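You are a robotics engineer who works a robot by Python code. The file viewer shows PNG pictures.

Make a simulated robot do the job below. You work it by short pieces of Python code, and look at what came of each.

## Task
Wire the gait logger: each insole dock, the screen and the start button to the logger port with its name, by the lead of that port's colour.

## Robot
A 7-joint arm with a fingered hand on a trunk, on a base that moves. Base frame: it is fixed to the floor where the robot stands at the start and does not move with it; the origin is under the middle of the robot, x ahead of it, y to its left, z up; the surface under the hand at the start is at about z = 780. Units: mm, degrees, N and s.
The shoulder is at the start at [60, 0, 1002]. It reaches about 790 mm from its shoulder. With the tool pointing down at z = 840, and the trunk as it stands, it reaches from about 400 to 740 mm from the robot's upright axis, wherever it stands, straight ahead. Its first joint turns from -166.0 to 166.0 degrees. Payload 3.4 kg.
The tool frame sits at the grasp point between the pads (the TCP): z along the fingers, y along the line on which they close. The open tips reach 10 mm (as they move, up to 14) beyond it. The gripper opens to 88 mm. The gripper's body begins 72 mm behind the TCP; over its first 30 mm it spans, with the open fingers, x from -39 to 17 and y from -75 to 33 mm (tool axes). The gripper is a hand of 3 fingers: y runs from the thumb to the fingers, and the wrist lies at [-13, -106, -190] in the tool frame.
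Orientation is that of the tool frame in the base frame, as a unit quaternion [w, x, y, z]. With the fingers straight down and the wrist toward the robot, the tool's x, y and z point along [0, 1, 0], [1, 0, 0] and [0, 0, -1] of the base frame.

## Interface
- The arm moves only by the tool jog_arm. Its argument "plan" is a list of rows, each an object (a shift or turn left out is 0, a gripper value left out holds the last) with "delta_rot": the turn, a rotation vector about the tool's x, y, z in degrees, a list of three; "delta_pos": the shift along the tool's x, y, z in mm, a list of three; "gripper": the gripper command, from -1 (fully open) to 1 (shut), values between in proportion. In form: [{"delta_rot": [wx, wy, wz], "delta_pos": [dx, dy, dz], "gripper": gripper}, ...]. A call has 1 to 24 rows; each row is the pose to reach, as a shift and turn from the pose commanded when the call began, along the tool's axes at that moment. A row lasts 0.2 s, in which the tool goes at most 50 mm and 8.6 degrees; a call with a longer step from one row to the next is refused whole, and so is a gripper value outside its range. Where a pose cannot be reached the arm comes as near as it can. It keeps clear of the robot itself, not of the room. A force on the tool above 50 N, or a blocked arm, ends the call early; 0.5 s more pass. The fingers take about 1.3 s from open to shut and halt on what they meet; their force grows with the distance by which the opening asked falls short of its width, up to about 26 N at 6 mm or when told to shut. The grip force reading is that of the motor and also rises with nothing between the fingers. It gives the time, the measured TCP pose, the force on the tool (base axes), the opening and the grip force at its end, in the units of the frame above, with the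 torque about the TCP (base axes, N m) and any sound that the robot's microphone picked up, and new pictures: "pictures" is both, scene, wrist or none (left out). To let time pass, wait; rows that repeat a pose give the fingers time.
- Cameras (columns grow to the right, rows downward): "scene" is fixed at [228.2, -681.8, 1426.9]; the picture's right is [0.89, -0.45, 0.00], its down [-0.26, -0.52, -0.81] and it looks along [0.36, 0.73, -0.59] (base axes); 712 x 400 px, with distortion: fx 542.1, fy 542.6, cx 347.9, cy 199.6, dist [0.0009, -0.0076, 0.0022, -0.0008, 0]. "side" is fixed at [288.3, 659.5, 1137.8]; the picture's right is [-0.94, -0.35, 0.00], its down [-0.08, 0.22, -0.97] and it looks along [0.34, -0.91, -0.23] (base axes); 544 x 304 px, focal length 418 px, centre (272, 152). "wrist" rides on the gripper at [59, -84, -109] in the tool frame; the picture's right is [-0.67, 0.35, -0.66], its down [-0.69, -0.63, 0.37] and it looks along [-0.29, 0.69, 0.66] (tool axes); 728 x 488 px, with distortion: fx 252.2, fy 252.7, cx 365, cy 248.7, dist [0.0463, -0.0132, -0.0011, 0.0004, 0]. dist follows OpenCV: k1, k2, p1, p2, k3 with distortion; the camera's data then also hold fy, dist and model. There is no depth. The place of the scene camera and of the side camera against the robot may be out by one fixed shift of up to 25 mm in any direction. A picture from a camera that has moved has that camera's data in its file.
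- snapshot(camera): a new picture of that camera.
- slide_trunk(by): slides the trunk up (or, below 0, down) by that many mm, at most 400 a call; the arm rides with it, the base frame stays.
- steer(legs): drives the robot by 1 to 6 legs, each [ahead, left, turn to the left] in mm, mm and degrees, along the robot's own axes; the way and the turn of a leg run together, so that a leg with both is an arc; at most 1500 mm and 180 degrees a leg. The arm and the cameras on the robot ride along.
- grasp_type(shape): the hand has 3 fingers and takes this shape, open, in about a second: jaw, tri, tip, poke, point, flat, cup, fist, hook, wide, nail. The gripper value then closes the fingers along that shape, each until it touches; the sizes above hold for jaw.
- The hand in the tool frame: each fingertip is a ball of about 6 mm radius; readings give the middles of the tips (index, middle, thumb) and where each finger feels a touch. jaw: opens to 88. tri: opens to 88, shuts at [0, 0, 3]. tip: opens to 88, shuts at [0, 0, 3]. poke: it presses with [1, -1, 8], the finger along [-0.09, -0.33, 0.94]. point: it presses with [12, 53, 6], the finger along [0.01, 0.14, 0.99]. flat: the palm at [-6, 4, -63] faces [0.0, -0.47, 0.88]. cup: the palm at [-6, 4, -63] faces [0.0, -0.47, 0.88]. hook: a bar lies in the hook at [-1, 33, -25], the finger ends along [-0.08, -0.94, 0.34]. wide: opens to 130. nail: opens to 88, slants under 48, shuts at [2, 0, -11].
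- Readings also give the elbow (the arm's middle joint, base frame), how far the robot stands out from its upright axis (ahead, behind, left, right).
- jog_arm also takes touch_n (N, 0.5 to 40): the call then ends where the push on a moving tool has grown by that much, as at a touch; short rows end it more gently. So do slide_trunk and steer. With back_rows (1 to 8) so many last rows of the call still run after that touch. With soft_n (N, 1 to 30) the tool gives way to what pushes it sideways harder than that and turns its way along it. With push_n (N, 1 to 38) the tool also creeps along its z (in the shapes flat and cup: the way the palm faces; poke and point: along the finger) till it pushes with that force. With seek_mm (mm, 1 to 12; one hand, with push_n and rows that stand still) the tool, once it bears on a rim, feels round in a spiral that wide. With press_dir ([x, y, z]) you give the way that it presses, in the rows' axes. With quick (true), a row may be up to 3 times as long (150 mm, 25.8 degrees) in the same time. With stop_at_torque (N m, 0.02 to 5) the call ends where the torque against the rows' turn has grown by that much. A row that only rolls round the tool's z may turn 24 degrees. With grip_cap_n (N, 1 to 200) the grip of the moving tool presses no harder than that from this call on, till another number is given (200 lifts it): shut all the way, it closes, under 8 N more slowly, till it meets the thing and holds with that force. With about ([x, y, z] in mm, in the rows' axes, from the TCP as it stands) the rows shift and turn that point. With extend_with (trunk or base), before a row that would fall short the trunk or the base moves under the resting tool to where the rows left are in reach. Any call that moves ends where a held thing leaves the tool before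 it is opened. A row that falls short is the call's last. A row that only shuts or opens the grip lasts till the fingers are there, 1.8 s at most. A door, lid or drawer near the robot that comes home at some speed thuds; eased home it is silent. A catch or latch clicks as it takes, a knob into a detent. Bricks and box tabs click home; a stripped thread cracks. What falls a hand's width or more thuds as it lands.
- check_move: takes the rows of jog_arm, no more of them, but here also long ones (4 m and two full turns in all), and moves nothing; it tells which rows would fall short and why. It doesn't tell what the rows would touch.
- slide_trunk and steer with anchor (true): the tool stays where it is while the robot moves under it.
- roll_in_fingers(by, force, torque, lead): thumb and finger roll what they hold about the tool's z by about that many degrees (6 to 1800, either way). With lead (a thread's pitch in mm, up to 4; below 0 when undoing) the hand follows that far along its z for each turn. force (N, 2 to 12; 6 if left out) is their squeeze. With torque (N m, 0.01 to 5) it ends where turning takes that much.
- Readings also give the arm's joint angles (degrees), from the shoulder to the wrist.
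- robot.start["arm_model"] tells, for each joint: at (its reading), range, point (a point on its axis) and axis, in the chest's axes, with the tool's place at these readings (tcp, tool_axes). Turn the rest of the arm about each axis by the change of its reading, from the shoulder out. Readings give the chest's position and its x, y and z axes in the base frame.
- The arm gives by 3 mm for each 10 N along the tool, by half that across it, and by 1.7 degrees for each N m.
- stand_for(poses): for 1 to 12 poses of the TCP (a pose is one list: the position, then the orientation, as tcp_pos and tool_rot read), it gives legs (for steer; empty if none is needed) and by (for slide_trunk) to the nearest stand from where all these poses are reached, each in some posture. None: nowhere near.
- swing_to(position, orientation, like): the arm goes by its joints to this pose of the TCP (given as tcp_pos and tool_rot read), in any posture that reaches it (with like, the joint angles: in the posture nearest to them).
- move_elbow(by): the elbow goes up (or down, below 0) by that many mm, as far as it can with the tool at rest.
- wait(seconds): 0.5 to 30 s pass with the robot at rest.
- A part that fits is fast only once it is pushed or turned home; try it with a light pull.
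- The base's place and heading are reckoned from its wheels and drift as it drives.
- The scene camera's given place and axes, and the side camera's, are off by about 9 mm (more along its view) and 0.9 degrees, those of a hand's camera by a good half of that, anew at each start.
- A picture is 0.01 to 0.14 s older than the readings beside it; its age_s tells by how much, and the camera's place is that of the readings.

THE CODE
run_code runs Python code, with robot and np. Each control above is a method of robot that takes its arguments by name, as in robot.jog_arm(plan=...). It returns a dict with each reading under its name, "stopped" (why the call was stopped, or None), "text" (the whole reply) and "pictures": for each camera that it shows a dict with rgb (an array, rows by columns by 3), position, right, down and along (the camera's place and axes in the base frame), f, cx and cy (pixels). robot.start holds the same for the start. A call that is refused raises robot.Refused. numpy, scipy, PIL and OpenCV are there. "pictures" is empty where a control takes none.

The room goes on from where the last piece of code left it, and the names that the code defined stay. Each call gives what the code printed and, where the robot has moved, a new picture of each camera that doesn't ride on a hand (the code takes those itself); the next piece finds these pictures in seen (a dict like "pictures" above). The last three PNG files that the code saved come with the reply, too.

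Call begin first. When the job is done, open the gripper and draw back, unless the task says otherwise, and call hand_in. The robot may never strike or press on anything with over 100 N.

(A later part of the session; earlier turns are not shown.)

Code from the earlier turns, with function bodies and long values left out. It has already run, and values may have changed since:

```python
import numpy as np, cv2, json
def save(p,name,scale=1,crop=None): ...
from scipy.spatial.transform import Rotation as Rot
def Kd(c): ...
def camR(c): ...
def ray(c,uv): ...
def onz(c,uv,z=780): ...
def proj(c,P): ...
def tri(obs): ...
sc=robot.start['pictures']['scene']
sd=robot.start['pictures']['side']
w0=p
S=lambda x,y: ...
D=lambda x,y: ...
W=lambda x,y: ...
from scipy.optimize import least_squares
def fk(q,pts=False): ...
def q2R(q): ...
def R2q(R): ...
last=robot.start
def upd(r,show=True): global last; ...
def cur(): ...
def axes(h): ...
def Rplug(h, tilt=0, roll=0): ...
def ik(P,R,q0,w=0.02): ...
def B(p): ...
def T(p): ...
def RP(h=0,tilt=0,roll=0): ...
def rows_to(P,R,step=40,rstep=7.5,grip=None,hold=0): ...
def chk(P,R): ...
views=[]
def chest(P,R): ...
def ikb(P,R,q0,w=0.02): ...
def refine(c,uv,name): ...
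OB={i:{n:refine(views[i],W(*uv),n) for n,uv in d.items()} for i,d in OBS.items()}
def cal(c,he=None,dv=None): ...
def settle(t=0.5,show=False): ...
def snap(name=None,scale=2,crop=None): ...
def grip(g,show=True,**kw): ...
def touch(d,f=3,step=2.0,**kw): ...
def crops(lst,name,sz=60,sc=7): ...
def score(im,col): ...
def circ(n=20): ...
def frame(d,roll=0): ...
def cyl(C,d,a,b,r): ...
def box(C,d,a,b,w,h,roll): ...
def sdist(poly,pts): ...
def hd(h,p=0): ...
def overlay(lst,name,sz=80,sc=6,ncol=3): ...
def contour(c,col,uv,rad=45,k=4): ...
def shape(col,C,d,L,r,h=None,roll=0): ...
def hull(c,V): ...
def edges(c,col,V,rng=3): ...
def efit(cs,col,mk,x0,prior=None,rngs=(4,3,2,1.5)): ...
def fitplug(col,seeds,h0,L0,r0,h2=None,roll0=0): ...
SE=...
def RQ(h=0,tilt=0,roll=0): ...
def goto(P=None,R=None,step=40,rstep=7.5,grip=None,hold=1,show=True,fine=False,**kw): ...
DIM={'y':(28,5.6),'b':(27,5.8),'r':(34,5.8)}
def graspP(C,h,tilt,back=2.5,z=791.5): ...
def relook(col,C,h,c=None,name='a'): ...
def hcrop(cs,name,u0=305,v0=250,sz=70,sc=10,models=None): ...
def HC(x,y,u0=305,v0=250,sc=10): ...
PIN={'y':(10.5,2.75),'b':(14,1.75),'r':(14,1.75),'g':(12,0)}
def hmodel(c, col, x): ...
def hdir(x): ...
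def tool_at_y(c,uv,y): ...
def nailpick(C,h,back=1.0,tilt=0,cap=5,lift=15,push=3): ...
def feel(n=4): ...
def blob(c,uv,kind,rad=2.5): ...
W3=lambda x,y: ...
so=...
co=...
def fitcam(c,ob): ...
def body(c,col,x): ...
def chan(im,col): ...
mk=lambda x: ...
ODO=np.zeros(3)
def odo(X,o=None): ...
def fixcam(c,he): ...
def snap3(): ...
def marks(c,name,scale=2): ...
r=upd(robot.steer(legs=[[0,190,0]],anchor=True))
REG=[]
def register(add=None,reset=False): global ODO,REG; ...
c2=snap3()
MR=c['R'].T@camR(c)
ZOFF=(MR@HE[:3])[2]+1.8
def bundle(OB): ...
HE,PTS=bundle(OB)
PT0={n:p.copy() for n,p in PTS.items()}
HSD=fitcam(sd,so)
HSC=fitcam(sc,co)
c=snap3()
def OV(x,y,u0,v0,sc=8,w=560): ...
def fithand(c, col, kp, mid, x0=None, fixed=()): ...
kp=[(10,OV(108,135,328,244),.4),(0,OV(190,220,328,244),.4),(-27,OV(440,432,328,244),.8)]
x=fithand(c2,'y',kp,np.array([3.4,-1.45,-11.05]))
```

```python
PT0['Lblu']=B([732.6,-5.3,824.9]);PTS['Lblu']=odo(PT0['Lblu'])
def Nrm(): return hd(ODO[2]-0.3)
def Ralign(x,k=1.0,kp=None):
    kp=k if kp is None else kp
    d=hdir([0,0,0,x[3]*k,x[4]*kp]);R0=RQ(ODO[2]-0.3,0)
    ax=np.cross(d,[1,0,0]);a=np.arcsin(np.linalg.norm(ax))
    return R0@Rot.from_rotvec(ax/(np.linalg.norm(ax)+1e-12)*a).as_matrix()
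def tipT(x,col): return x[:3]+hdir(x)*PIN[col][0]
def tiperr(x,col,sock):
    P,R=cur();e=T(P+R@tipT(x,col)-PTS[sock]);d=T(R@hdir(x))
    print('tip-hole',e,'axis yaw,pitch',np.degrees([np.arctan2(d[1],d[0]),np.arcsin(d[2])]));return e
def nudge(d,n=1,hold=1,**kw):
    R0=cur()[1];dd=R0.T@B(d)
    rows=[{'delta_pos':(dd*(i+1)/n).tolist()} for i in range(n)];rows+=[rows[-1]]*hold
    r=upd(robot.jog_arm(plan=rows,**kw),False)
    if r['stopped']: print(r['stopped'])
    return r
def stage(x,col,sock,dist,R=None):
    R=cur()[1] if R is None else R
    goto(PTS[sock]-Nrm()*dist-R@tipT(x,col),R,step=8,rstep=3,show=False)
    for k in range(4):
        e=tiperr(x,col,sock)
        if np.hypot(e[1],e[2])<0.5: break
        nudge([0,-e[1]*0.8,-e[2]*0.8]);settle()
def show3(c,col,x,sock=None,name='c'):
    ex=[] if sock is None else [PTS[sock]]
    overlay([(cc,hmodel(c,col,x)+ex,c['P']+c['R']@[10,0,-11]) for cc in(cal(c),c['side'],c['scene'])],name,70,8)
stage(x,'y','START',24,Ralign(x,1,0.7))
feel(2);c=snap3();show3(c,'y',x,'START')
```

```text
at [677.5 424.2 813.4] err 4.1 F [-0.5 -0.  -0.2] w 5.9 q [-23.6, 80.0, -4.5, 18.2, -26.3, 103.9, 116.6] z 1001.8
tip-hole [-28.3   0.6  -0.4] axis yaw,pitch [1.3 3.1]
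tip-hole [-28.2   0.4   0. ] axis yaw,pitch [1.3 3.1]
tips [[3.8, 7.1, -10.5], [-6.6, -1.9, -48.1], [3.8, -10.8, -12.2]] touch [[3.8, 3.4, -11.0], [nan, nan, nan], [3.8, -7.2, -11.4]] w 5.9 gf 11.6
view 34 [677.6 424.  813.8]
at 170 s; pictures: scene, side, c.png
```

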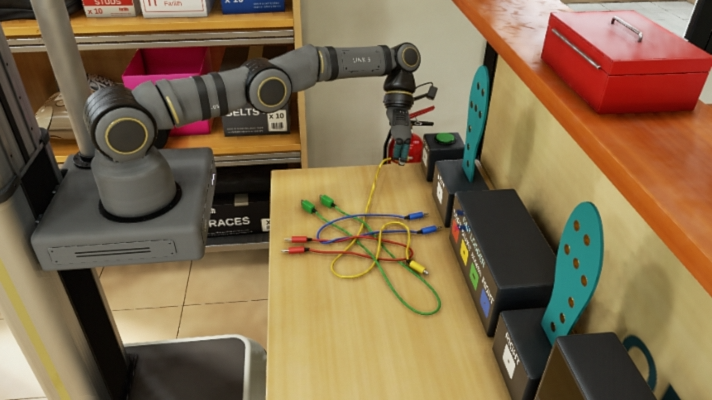

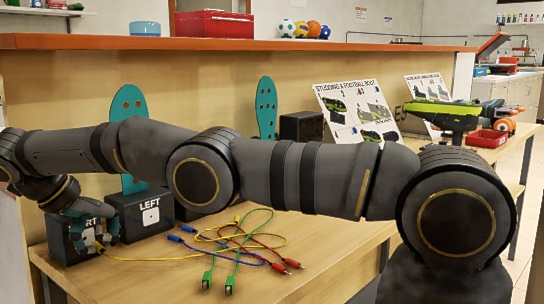

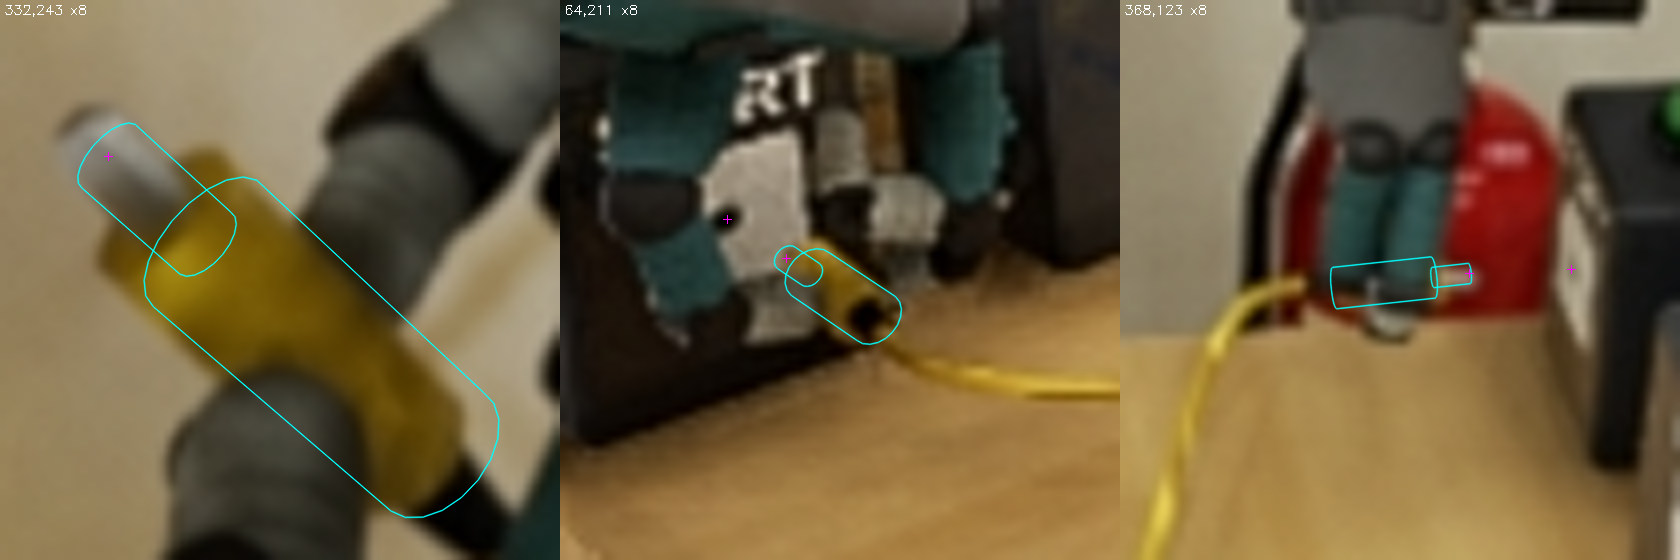

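```python
M=np.array([np.r_[c['R'].T@(c['position']-c['P']),np.degrees(Rot.from_matrix(MR.T@c['R'].T@camR(c)).as_rotvec())] for c in views[10:]])
print(M.round(2).tolist()[-14:]);print(M.mean(0).round(2).tolist(),M.std(0).round(2).tolist())
print('leg',T(onz(cal(w0),W(288,655),0)),T(onz(cal(views[32]),W(452,842),0)))
c=views[-1]
print('shelf',T(onz(c['scene'],(200,255),20)),T(onz(c['scene'],(265,250),20)),T(onz(cal(w0),W(150,375),0)))
print('base corner',T(onz(c['scene'],(262,345),250)),T(last['chest position']),last['stands out'])
print('table corner',T(onz(cal(views[0]),W(484,180),780.5)),T(onz(cal(views[0]),W(5,315),780.5)))
```

```text
[[58.77, -84.51, -110.24, 0.15, -0.08, -0.08], [59.39, -83.43, -109.87, 0.2, -0.05, -0.06], [59.83, -86.05, -110.58, 0.23, 0.11, -0.06], [59.84, -86.19, -110.59, 0.23, 0.1, -0.06], [59.76, -86.12, -110.59, 0.23, 0.1, -0.06], [59.83, -86.05, -110.48, 0.23, 0.11, -0.06], [59.76, -86.12, -110.59, 0.23, 0.1, -0.06], [59.76, -86.12, -110.49, 0.24, 0.11, -0.06], [59.76, -86.12, -110.49, 0.24, 0.1, -0.06], [59.16, -82.23, -109.48, 0.15, -0.0, -0.16], [58.91, -83.63, -109.9, 0.2, 0.12, -0.11], [57.67, -84.1, -110.21, 0.2, 0.06, -0.14], [57.67, -84.1, -110.21, 0.2, 0.06, -0.14], [60.44, -84.62, -108.98, 0.11, 0.21, 0.2]]
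[59.18, -84.5, -110.02, 0.17, 0.05, -0.05] [0.83, 1.25, 0.74, 0.08, 0.07, 0.08]
leg [427.4 433.4   0. ] [444.3 453.4   0. ]
shelf [  66.1 1068.6   20. ] [ 316.1 1073.4   20. ] [ 472.9 1002.5    0. ]
base corner [338.7 421.2 250. ] [ 105.4  304.4 1001.8] [674.0, 274.0, 280.0, 267.0]
table corner [401.9 474.9 780.5] [400.7 238.5 780.5]
at 170 s; pictures: none, as the robot has not moved
```

```python
idx=[10,14,15,16,17,18,19,21,22,23,30,31,32,34]
Mm=M[[i-10 for i in idx]];print(Mm.mean(0).round(2).tolist(),Mm.std(0).round(2).tolist())
MP=Mm.mean(0)[:3];MRm=MR@Rot.from_rotvec(np.radians(Mm.mean(0)[3:])).as_matrix()
def campose(c):
    R=camR(c)@MRm.T;return np.array(c['position'])-R@MP,R
goto(B([645,424,815]),RQ(5,0),step=10,rstep=3)
r=upd(robot.steer(legs=[[0,170,0],[18,0,0]],anchor=True));print(last['robot x, y, heading'],T(last['chest position']))
for k in range(6):
    nudge([0,3*(-1)**k,0]);settle();c=robot.snapshot(camera='wrist')['pictures']['wrist'];print(T(cur()[0]),T(campose(c)[0]),T(last['chest position']))
c=snap3();marks(c,'a')
```

```text
[59.12, -84.15, -109.85, 0.18, 0.03, -0.05] [0.92, 1.06, 0.76, 0.07, 0.08, 0.1]
at [644.  424.6 814.7] err 1.2 F [-0.3  0.4 -0.2] w 6.3 q [-29.0, 52.4, -5.2, 68.3, -31.0, 76.4, 122.6] z 1001.8
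t 177.7 P [754.7, 168.8, 816.9] F [-0.8, -0.5, 0.3] T [0.02, 0.0, 0.0] w 6.3 gf 11.6 stop None q [-15.5, 39.1, -10.6, 92.4, -36.9, 57.1, 115.1]
[279.1, 397.8, -20.7] [ 123.8  474.6 1001.4]
[646.  428.6 817.2] [645.6 429.5 815.9] [ 123.8  474.7 1001.4]
[645.2 427.5 817. ] [645.8 427.4 816.3] [ 123.8  474.6 1001.4]
[645.4 429.9 816.9] [646.6 429.6 817. ] [ 123.8  474.6 1001.4]
[646.3 427.2 816.5] [645.1 425.3 816.4] [ 123.8  474.6 1001.4]
[646.3 430.1 815.6] [644.6 429.8 816.5] [ 123.8  474.6 1001.4]
[645.9 426.4 815.7] [646.5 426.3 815.6] [ 123.8  474.6 1001.4]
view 35 [645.9 426.4 815.7]
{'LEFT': [739.0, 228.0], 'Lblu': [874.0, 158.0], 'Lgrn': [859.0, 166.0], 'Lred': [815.0, 188.0], 'Lyel': [839.0, 176.0], 'R1': [934.0, 34.0], 'RIGHT': [896.0, 147.0], 'START': [532.0, 334.0], 'SCREEN': [918.0, 136.0]}
at 185 s; pictures: scene, side, a.png
```

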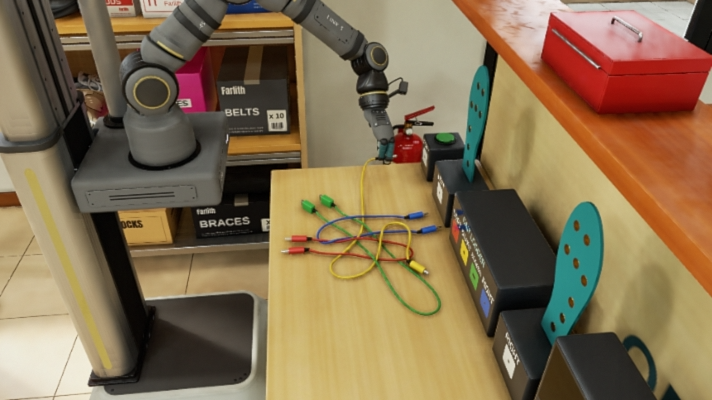

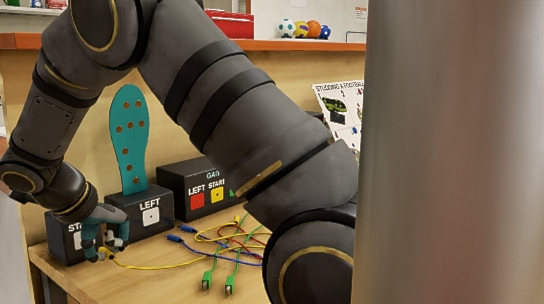

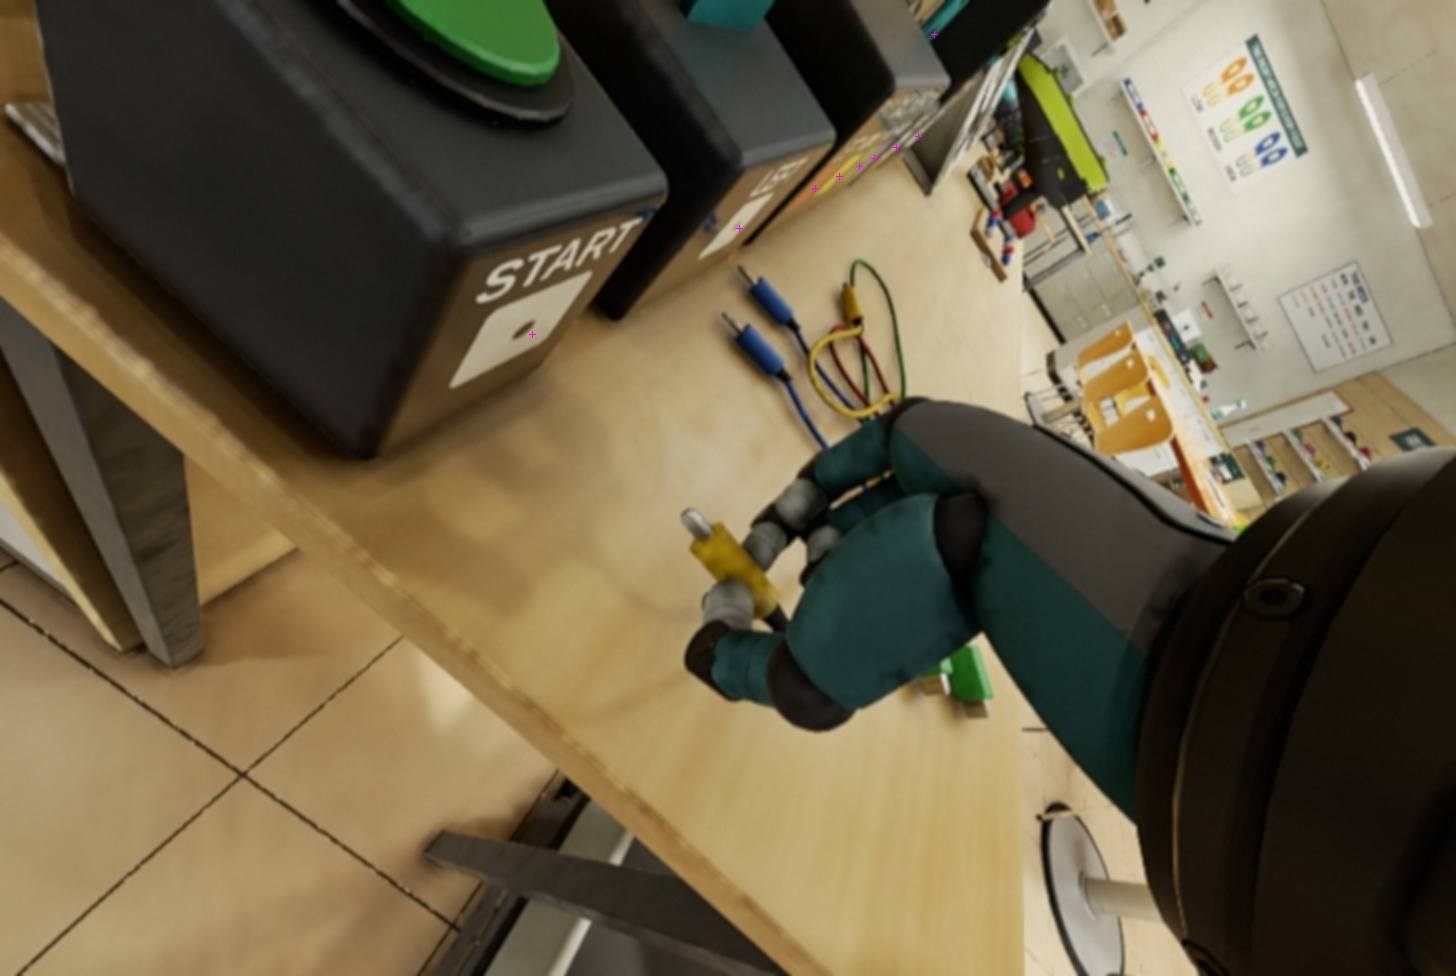

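```python
CP,CR=np.array(last['tcp_pos']),q2R(last['tool_rot']);CW=1.0;LASTM={}
def cur(): return CP.copy(),CR.copy()
def meas(): return np.array(last['tcp_pos'],float),q2R(last['tool_rot'])
def fuse(P,R,key):
    global CP,CR,CW
    if key in LASTM and np.linalg.norm(LASTM[key]-P)<0.35: return
    LASTM[key]=P
    if np.linalg.norm(P-CP)>4.5: print('resync',T(P-CP));CW=0
    k=1/(CW+1);CP=CP+(P-CP)*k;CR=Rot.from_rotvec(Rot.from_matrix(R@CR.T).as_rotvec()*k).as_matrix()@CR;CW=min(CW+1,8)
def resync():
    global CP,CR,CW
    CP,CR=meas();CW=0.3;LASTM.clear()
def jog(rows,**kw):
    global CP,CR,CW
    r=upd(robot.jog_arm(plan=rows,**kw),False)
    for k in r:
        if 'sound' in k or 'heard' in k: print('SOUND',k,r[k])
    if r['stopped'] or 'push_n' in kw or 'soft_n' in kw: resync()
    else:
        d=np.array(rows[-1].get('delta_pos',[0,0,0.]));rv=np.array(rows[-1].get('delta_rot',[0,0,0.]))
        CP=CP+CR@d;CR=CR@Rot.from_rotvec(np.radians(rv)).as_matrix()
        if np.linalg.norm(d)>40 or np.linalg.norm(rv)>10: CW=min(CW,2)
    return r
def settle(t=0.5,show=False,f=True):
    r=upd(robot.wait(seconds=t),show)
    if f: fuse(*meas(),'t')
    return r
def goto(P=None,R=None,step=40,rstep=7.5,grip=None,hold=1,show=True,fine=False,**kw):
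    P0,R0=cur()
    P=P0 if P is None else np.array(P,float);R=R0 if R is None else R
    for k in range(12):
        rows=rows_to(P,R,step,rstep,grip,hold);fin=len(rows)<=24
        r=jog(rows[:24],**kw)
        if r['stopped']: print('STOP',r['text']);return r
        if fin:break
    settle()
    if fine and np.linalg.norm(cur()[0]-P)>0.7: jog(rows_to(P,R,hold=1));settle()
    e=np.linalg.norm(cur()[0]-P)
    if show or e>3: print('at',T(cur()[0]),'err',round(e,1),'F',T(last['mean force']),'w',last['gripper_width'],'q',last['joint angles'])
    return r
def nudge(d,n=1,hold=1,**kw):
    dd=CR.T@B(d);rows=[{'delta_pos':(dd*(i+1)/n).tolist()} for i in range(n)];rows+=[rows[-1]]*hold
    r=jog(rows,**kw)
    if r['stopped']: print(r['stopped'])
    return r
def touch(d,f=3,step=2.0,**kw):
    d=CR.T@np.array(d,float);n=int(min(24,max(1,np.ceil(np.linalg.norm(d)/step))))
    r=jog([{'delta_pos':(d*(i+1)/n).tolist()} for i in range(n)],touch_n=f,**kw)
    print('touch',T(meas()[0]),'F',T(r['ft_force']),'stop',r['stopped'] and r['stopped'][:60]);return r
def grip(g,show=True,**kw):
    r=jog([{'gripper':g}],**kw)
    if show: print('grip',r['gripper_width'],r['finger_force'],r['stopped'])
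    return r
def snap(name=None,scale=2,crop=None,f=True):
    settle(f=f)
    c=robot.snapshot(camera='wrist')['pictures']['wrist'];Pc,Rc=campose(c)
    if f: fuse(Pc,Rc,'c');P,R=cur()
    else: P,R=(Pc+meas()[0])/2,Rc
    c['raw']=(c['position'],camR(c));RR=R@MRm
    c.update(P=P,R=R,tips=np.array(last['fingertips']),position=P+R@MP,right=RR[:,0],down=RR[:,1],along=RR[:,2])
    views.append(c)
    if name: save(c,name,scale,crop)
    print('view',len(views)-1,T(P));return c
def drive(legs,**kw):
    r=upd(robot.steer(legs=legs,**kw),False);resync();settle();print(r['stopped'],last['robot x, y, heading'],T(last['chest position']),last['stands out']);return r
def nailpick(C,h,back=1.0,tilt=0,cap=5,lift=15,push=3):
    R=RQ(h,tilt);P=np.array([C[0],C[1],786.5])-hd(h)*back-R@np.array([2,0,-11.])
    goto(P+[0,0,7],R,step=15,fine=True)
    touch([0,0,-13],2,1.0)
    jog([{}]*3,push_n=push);print(T(cur()[0]),last['fingertips'],last.get('touch'))
    jog([{'gripper':1}]*3,push_n=push,grip_cap_n=cap);print(T(cur()[0]),last['fingertips'],last.get('touch'),last['gripper_width'])
    goto(cur()[0]+[0,0,lift],step=6);print(last['fingertips'],last.get('touch'))
c=snap();goto(B([635,415,815]),RQ(30,0),step=10,rstep=4);c1=snap();m1=marks(c1,'a')
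goto(B([645,400,820]),RQ(60,0),step=10,rstep=4);c2=snap();m2=marks(c2,'b')
```

```text
view 36 [646.1 426.4 815.7]
at [634.5 415.4 815.3] err 0.7 F [-0.3  0.5 -0.2] w 6.0 q [-15.1, 29.1, -12.7, 109.5, -50.4, 36.1, 105.4]
view 37 [634.2 415.8 815.5]
{'L1': [893.0, 105.0], 'L2': [954.0, 13.0], 'LEFT': [820.0, 308.0], 'Lblu': [982.0, 328.0], 'Lgrn': [963.0, 326.0], 'Lred': [910.0, 319.0], 'Lyel': [939.0, 323.0], 'R1': [1059.0, 249.0], 'R2': [1095.0, 228.0], 'R3': [1140.0, 201.0], 'R4': [1213.0, 141.0], 'R5': [1212.0, 150.0], 'R6': [1203.0, 163.0], 'R8': [1277.0, 108.0], 'RIGHT': [1010.0, 332.0], 'START': [590.0, 277.0], 'SCREEN': [1037.0, 335.0]}
at [644.9 399.2 820.2] err 0.8 F [0.3 0.2 0.1] w 6.0 q [-4.2, 24.7, -10.6, 115.2, -58.9, 12.8, 80.9]
view 38 [645.3 398.7 820.4]
{'L1': [998.0, 299.0], 'L2': [1061.0, 234.0], 'L3': [1167.0, 151.0], 'L5': [1382.0, 47.0], 'L6': [1385.0, 106.0], 'LEFT': [892.0, 450.0], 'Lblu': [1094.0, 564.0], 'Lgrn': [1067.0, 550.0], 'Lred': [998.0, 510.0], 'Lyel': [1036.0, 531.0], 'R1': [1201.0, 519.0], 'R2': [1248.0, 510.0], 'R3': [1306.0, 497.0], 'R4': [1397.0, 456.0], 'R5': [1398.0, 467.0], 'R6': [1388.0, 479.0], 'RIGHT': [1133.0, 587.0], 'START': [672.0, 322.0], 'SCREEN': [1173.0, 609.0]}
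at 191 s; pictures: scene, side, a.png, b.png
```

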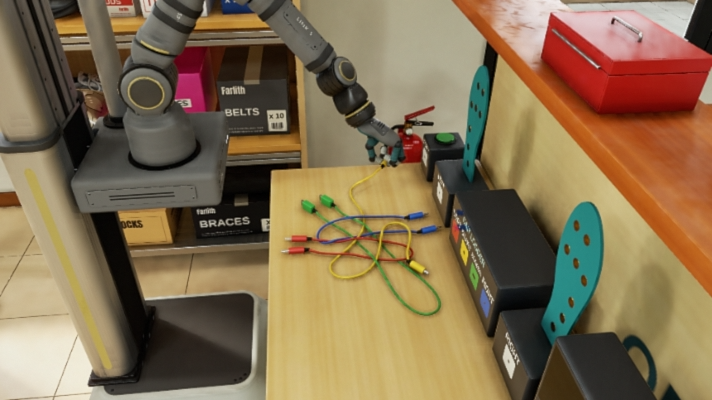

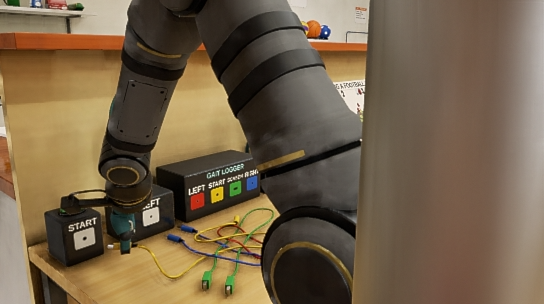

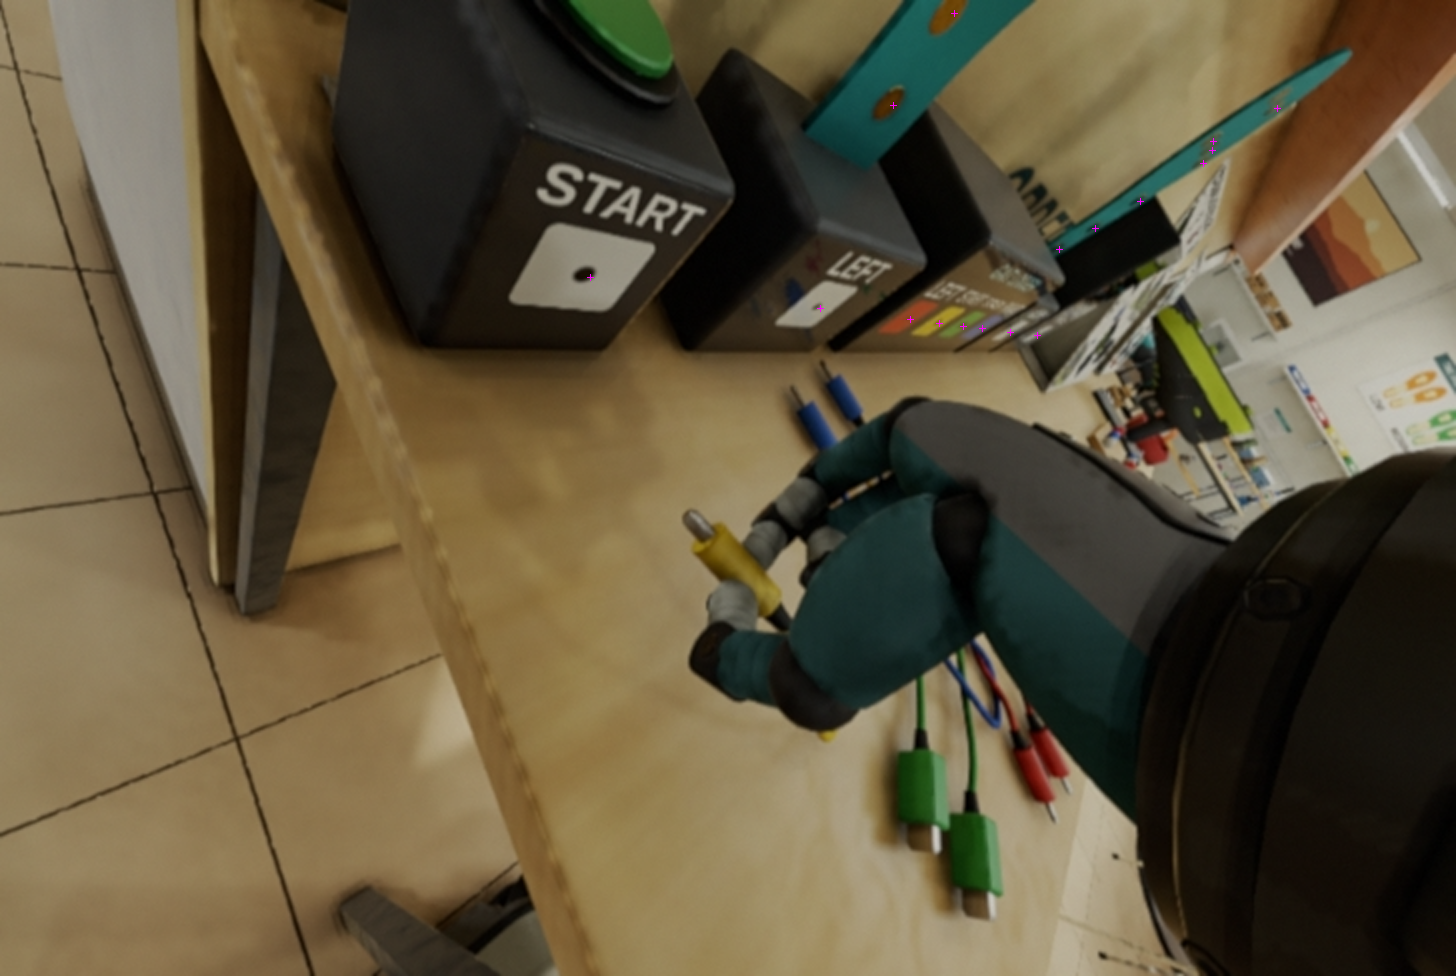

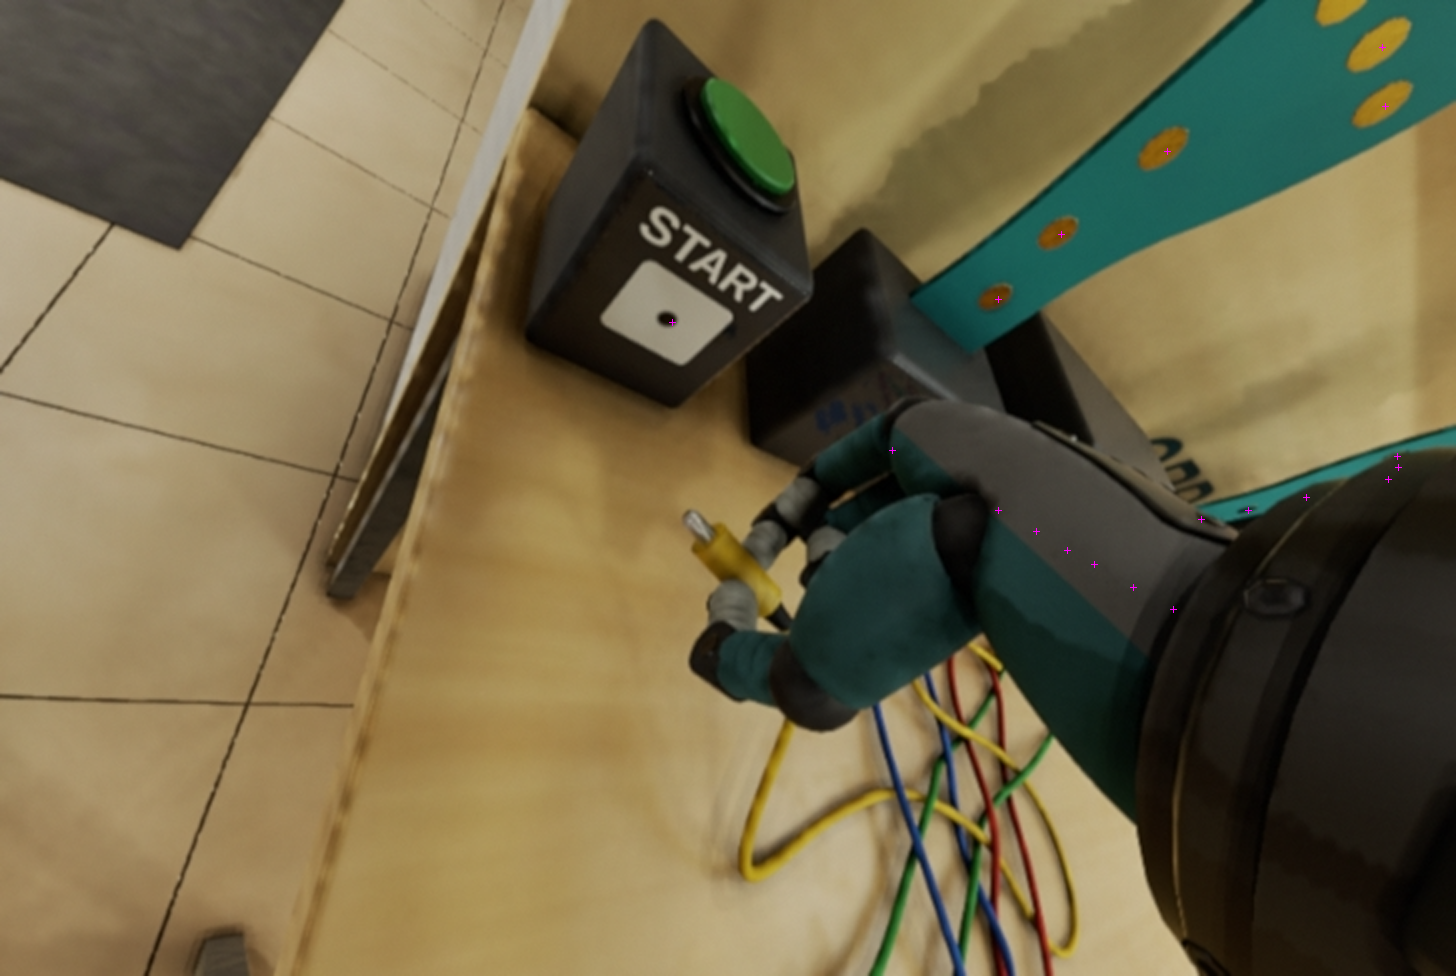

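```python
register((37,dict(START=(584,274),LEFT=(817,307),L1=(889,104))),True)
register((38,dict(START=(667,319),L1=(996,297),L2=(1058,233),L3=(1163,149))))
register((36,dict(START=(523,330))))
print(T(PTS['START']),T(tri([(cal(views[i]),uv) for i,n,uv in REG if n=='START'])[0]))
goto(B([645,420,815]),RQ(0,0),step=10,rstep=4)
print(chk(PTS['START']-Ralign(x,1,.7)@x[:3]+Nrm()*8,Ralign(x,1,.7)))
stage(x,'y','START',24,Ralign(x,1,0.7))
tp,ts=feel(2);c=snap3();show3(c,'y',x,'START')
```

```text
ODO [2.02, 5.22, 0.15] res [-0.3, 0.1, 0.6, 0.2, 1.0, -0.9]
ODO [1.57, 5.01, 0.06] res [0.0, 0.1, 0.7, 0.4, 1.2, -0.6, 0.2, -0.3, 0.0, -0.1, 0.6, -0.8, 1.4, -1.0]
ODO [1.49, 4.76, -0.03] res [0.1, -0.5, 0.8, 0.2, 1.2, -0.7, 0.5, -0.6, 0.1, -0.1, 0.6, -0.7, 1.4, -0.9, 0.1, 0.7]
[736.  427.  825.4] [736.4 426.6 824.7]
at [645.  421.  814.2] err 1.3 F [ 0.  -0.1 -0. ] w 6.0 q [-16.7, 40.6, -13.2, 90.6, -33.6, 58.6, 116.2]
every row is in reach
fingertips at the last pose, as now bent (base frame): [[830.0, 132.0, 825.0], [827.0, 144.0, 864.0], [837.0, 149.0, 827.0]]
tip-hole [-23.9  -0.1   0.4] axis yaw,pitch [-0.3  2.3]
tips [[3.3, 6.4, -9.4], [-6.6, -1.9, -48.1], [4.1, -11.9, -10.8]] touch [[3.0, 4.2, -10.0], [nan, nan, nan], [4.0, -7.7, -10.5]] w 5.1 gf 12.3
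view 39 [682.9 425.8 815. ]
at 199 s; pictures: scene, side, c.png
```

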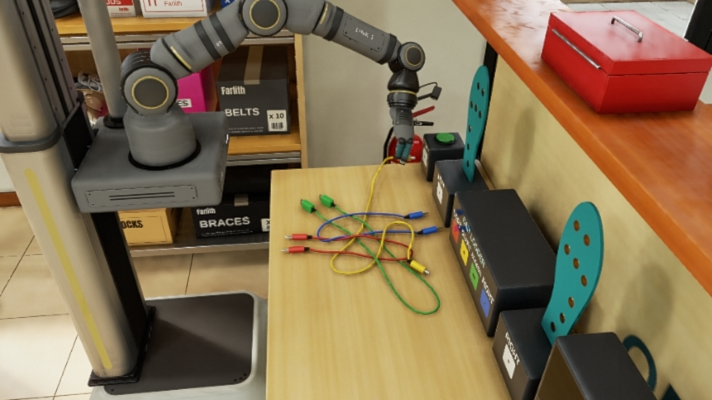

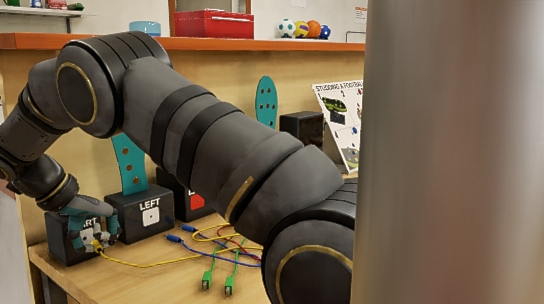

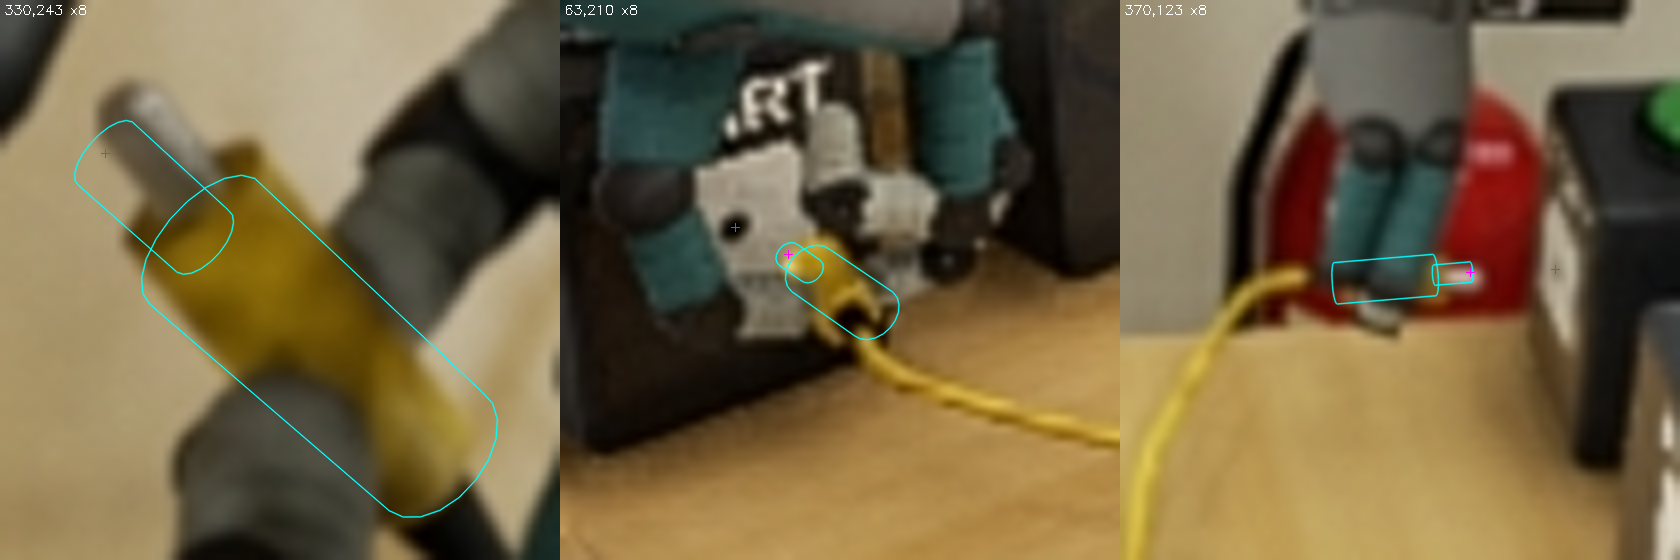

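```python
kp=[(10,OV(116,95,330,243),.4),(0,OV(197,208,330,243),.6),(-27,OV(420,452,330,243),.8)]
fx=[('side',-32,OV(852,318,63,210)),('side',0,OV(812,258,63,210)),('scene',10,OV(1486,277,370,123)),('scene',-36,OV(1305,273,370,123))]
x=fithand(c,'y',kp,np.array([3.5,-1.75,-10.3]),fixed=fx)
show3(c,'y',x,'START','b')
tiperr(x,'y','START')
stage(x,'y','START',22)
tp,ts=feel(2);c=snap3();show3(c,'y',x,'START')
```

```text
pose [ 19.9  -1.9 -13.5   0.4  -8. ] tip [ 29.8  -1.8 -14.8] res [-0.8  0.2  1.  -1.5 -0.2  1.1  2.7  0.5  0.6  0.6 -1.3 -0.3  0.5  0.7 -0.9 -1.2  0.1 -0.8]
tip-hole [-22.1  -4.    1.6] axis yaw,pitch [-9.   2.7]
tip-hole [-22.    0.3   0. ] axis yaw,pitch [-9.   2.8]
tips [[3.3, 6.4, -9.4], [-6.6, -1.9, -48.1], [3.5, -11.5, -10.2]] touch [[3.0, 3.6, -10.0], [nan, nan, nan], [2.6, -8.0, -10.8]] w 5.0 gf 12.3
view 40 [682.9 430.3 813.4]
at 202 s; pictures: scene, side, b.png, c.png
```

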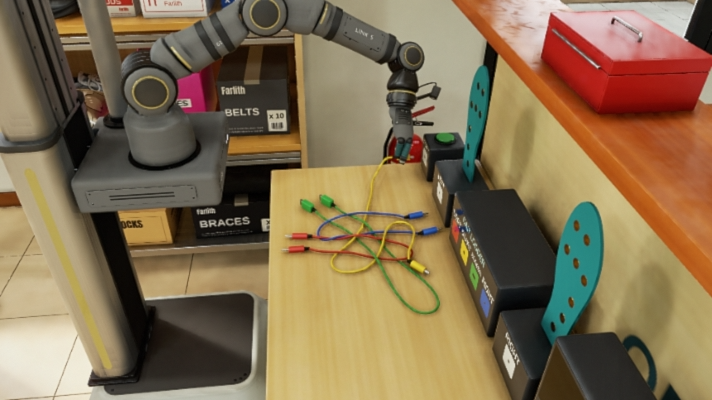

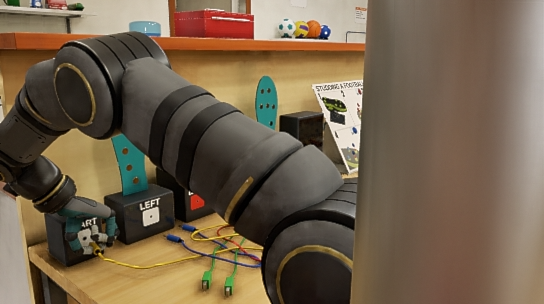

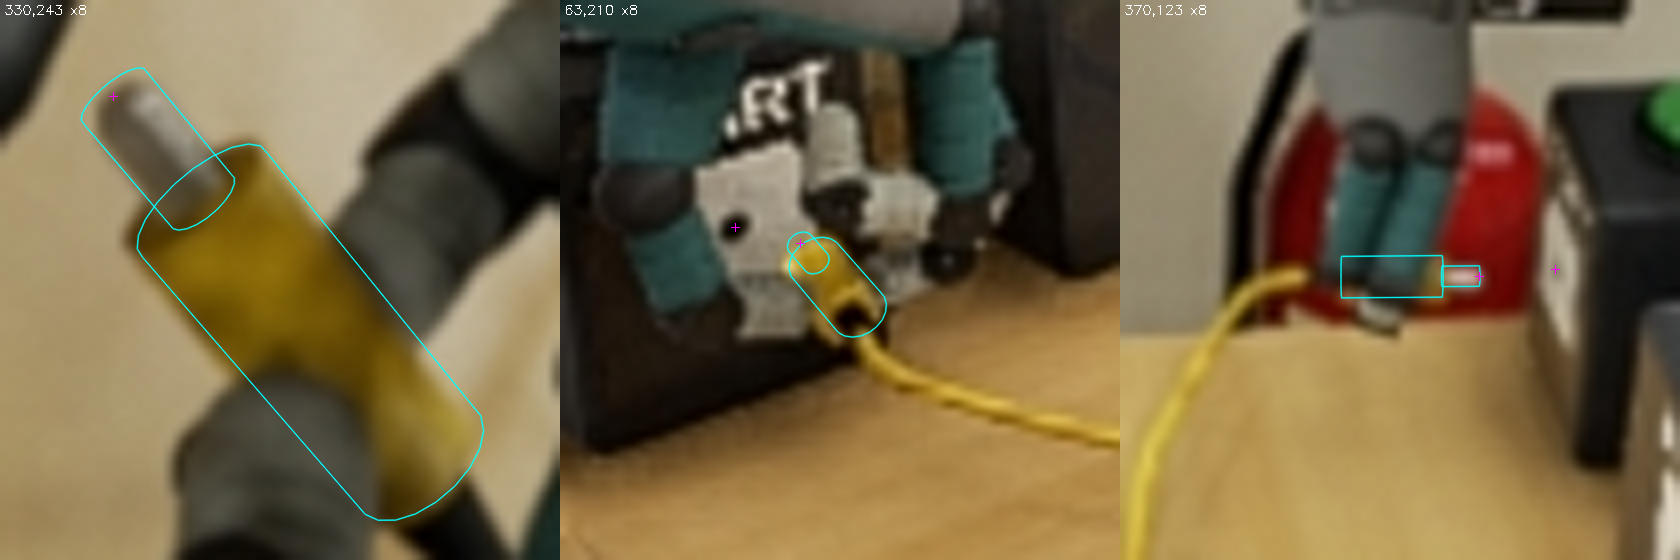

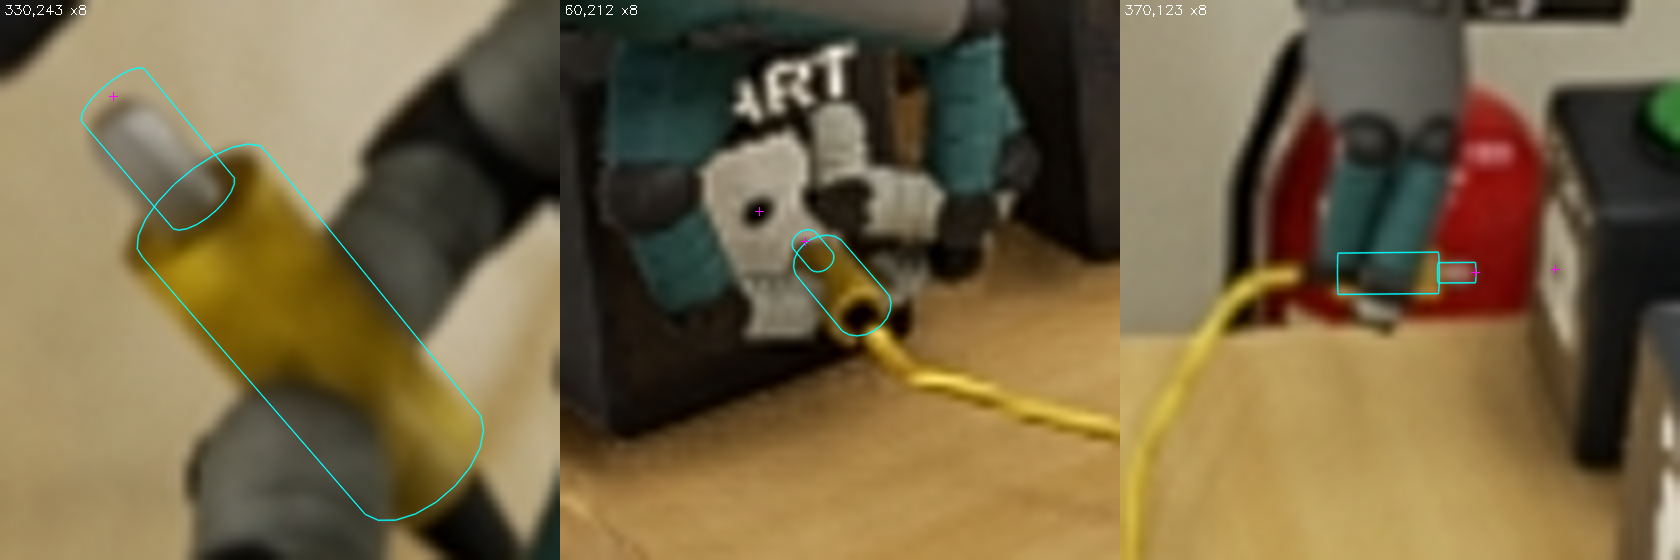

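```python
def pinblob(c,x,col,dbg=False):
    # centroid of the grey pin near its predicted place
    cc=cal(c);pl=PIN[col][0];a,b=[proj(cc,c['P']+c['R']@(x[:3]+hdir(x)*s))[0] for s in(0,pl)]
    im=cv2.GaussianBlur(c['rgb'].astype(np.float32),(0,0),0.5);ratio=(im[...,2]+3)/(im[...,0]+3)
    ys,xs=np.mgrid[0:488,0:728];d=(b-a)/np.linalg.norm(b-a);t=(xs-a[0])*d[0]+(ys-a[1])*d[1];p=-(xs-a[0])*d[1]+(ys-a[1])*d[0];Lp=np.linalg.norm(b-a)
    bg=np.median(ratio[(t>Lp*.5)&(t<Lp+5)&(abs(p)>7)&(abs(p)<10)])
    m=(t>0.35*Lp)&(t<Lp+4)&(abs(p)<8);w=np.clip(ratio-bg-0.03,0,0.15)*m
    return (w*p).sum()/w.sum(),(w*t).sum()/w.sum()-0.62*Lp,d
kp=[(10,OV(110,112,330,243),.4),(0,OV(188,222,330,243),.6),(-27,OV(422,456,330,243),.8)]
fx=[('side',-32,OV(860,315,60,212)),('scene',10,OV(1476,274,370,123)),('scene',-36,OV(1300,274,370,123))]
print(pinblob(views[39],x,'y'))
x=fithand(c,'y',kp,np.array([2.8,-2.2,-10.4]),fixed=fx);print(pinblob(c,x,'y'))
stage(x,'y','START',22,Ralign(x,1,0.8))
c=snap3();print(pinblob(c,x,'y'));show3(c,'y',x,'START','b')
```

```text
(np.float64(3.0003792202848367), np.float64(-0.20168920576767846), array([-0.6, -0.8]))
pose [ 19.5  -2.6 -12.9  -1.   -7.3] tip [ 29.4  -2.8 -14.2] res [-1.3  0.2  1.9 -1.5 -0.2  1.4  2.2  1.1 -0.6 -0.3  0.4 -0.  -0.4 -0.6 -0.2 -0.7]
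(np.float64(1.281407973604656), np.float64(0.2910557894373298), array([-0.7, -0.7]))
tip-hole [-21.9   0.1   0.1] axis yaw,pitch [-0.3  1.4]
view 41 [683.3 425.1 814.4]
(np.float64(1.1178162448409628), np.float64(-0.15424558075147665), array([-0.7, -0.7]))
at 204 s; pictures: scene, side, b.png
```

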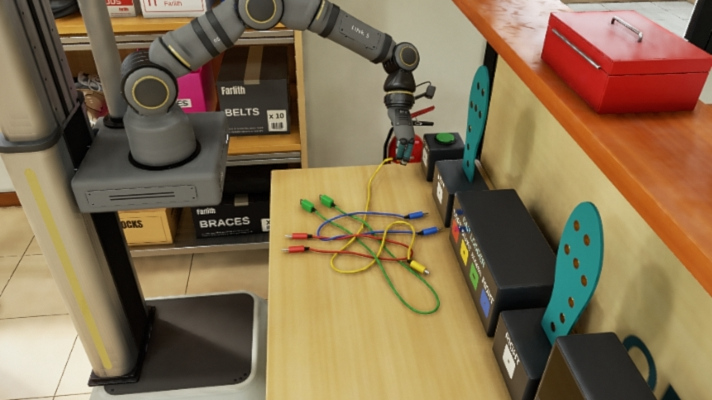

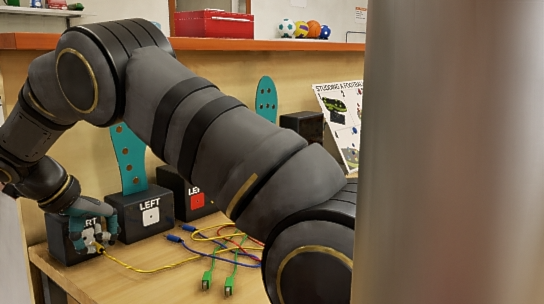

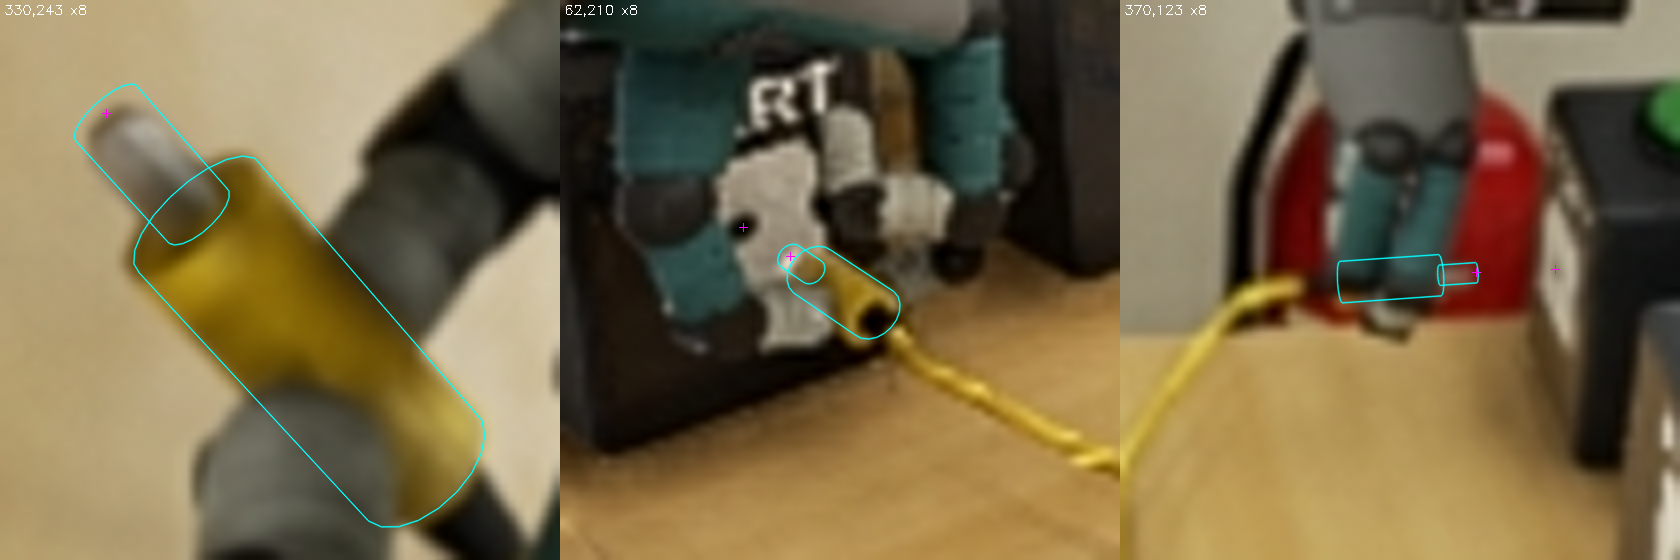

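```python
def probe(x,col,sock,depth,f=3,step=1.0):
    # advance along the socket axis till the tip would be `depth` inside
    global CP,CR,CW
    P,R=cur();w=CW;e=(P+R@tipT(x,col)-PTS[sock])@Nrm()
    r=touch(Nrm()*(depth-e),f,step)
    if r['stopped']:
        CP=P+Nrm()*((meas()[0]-P)@Nrm());CR=R;CW=w
    settle(f=False);e=(meas()[0]+meas()[1]@tipT(x,col)-PTS[sock]);print('tip depth',T(e),'F',T(last['mean force']),last['fingertips'],last.get('touch'),last['gripper_width'])
    return r
nudge(T(Nrm()*17),3)
r=probe(x,'y','START',12)
c=snap3();show3(c,'y',x,'START','b')
```

```text
touch [710.4 424.6 813.3] F [-1.4 -0.8  1.2] stop stopped in row 12: the force on the tool changed by as much 
tip depth [ 5.1 -0.2 -1. ] F [-1.2 -0.7 -0.1] [[3.3, 6.4, -9.4], [-6.6, -1.9, -48.1], [2.2, -11.3, -11.2]] [[3.3, 4.6, -10.5], None, [2.2, -7.2, -11.1]] 4.9
view 42 [710.3 424.8 814.1]
at 209 s; pictures: scene, side, b.png
```

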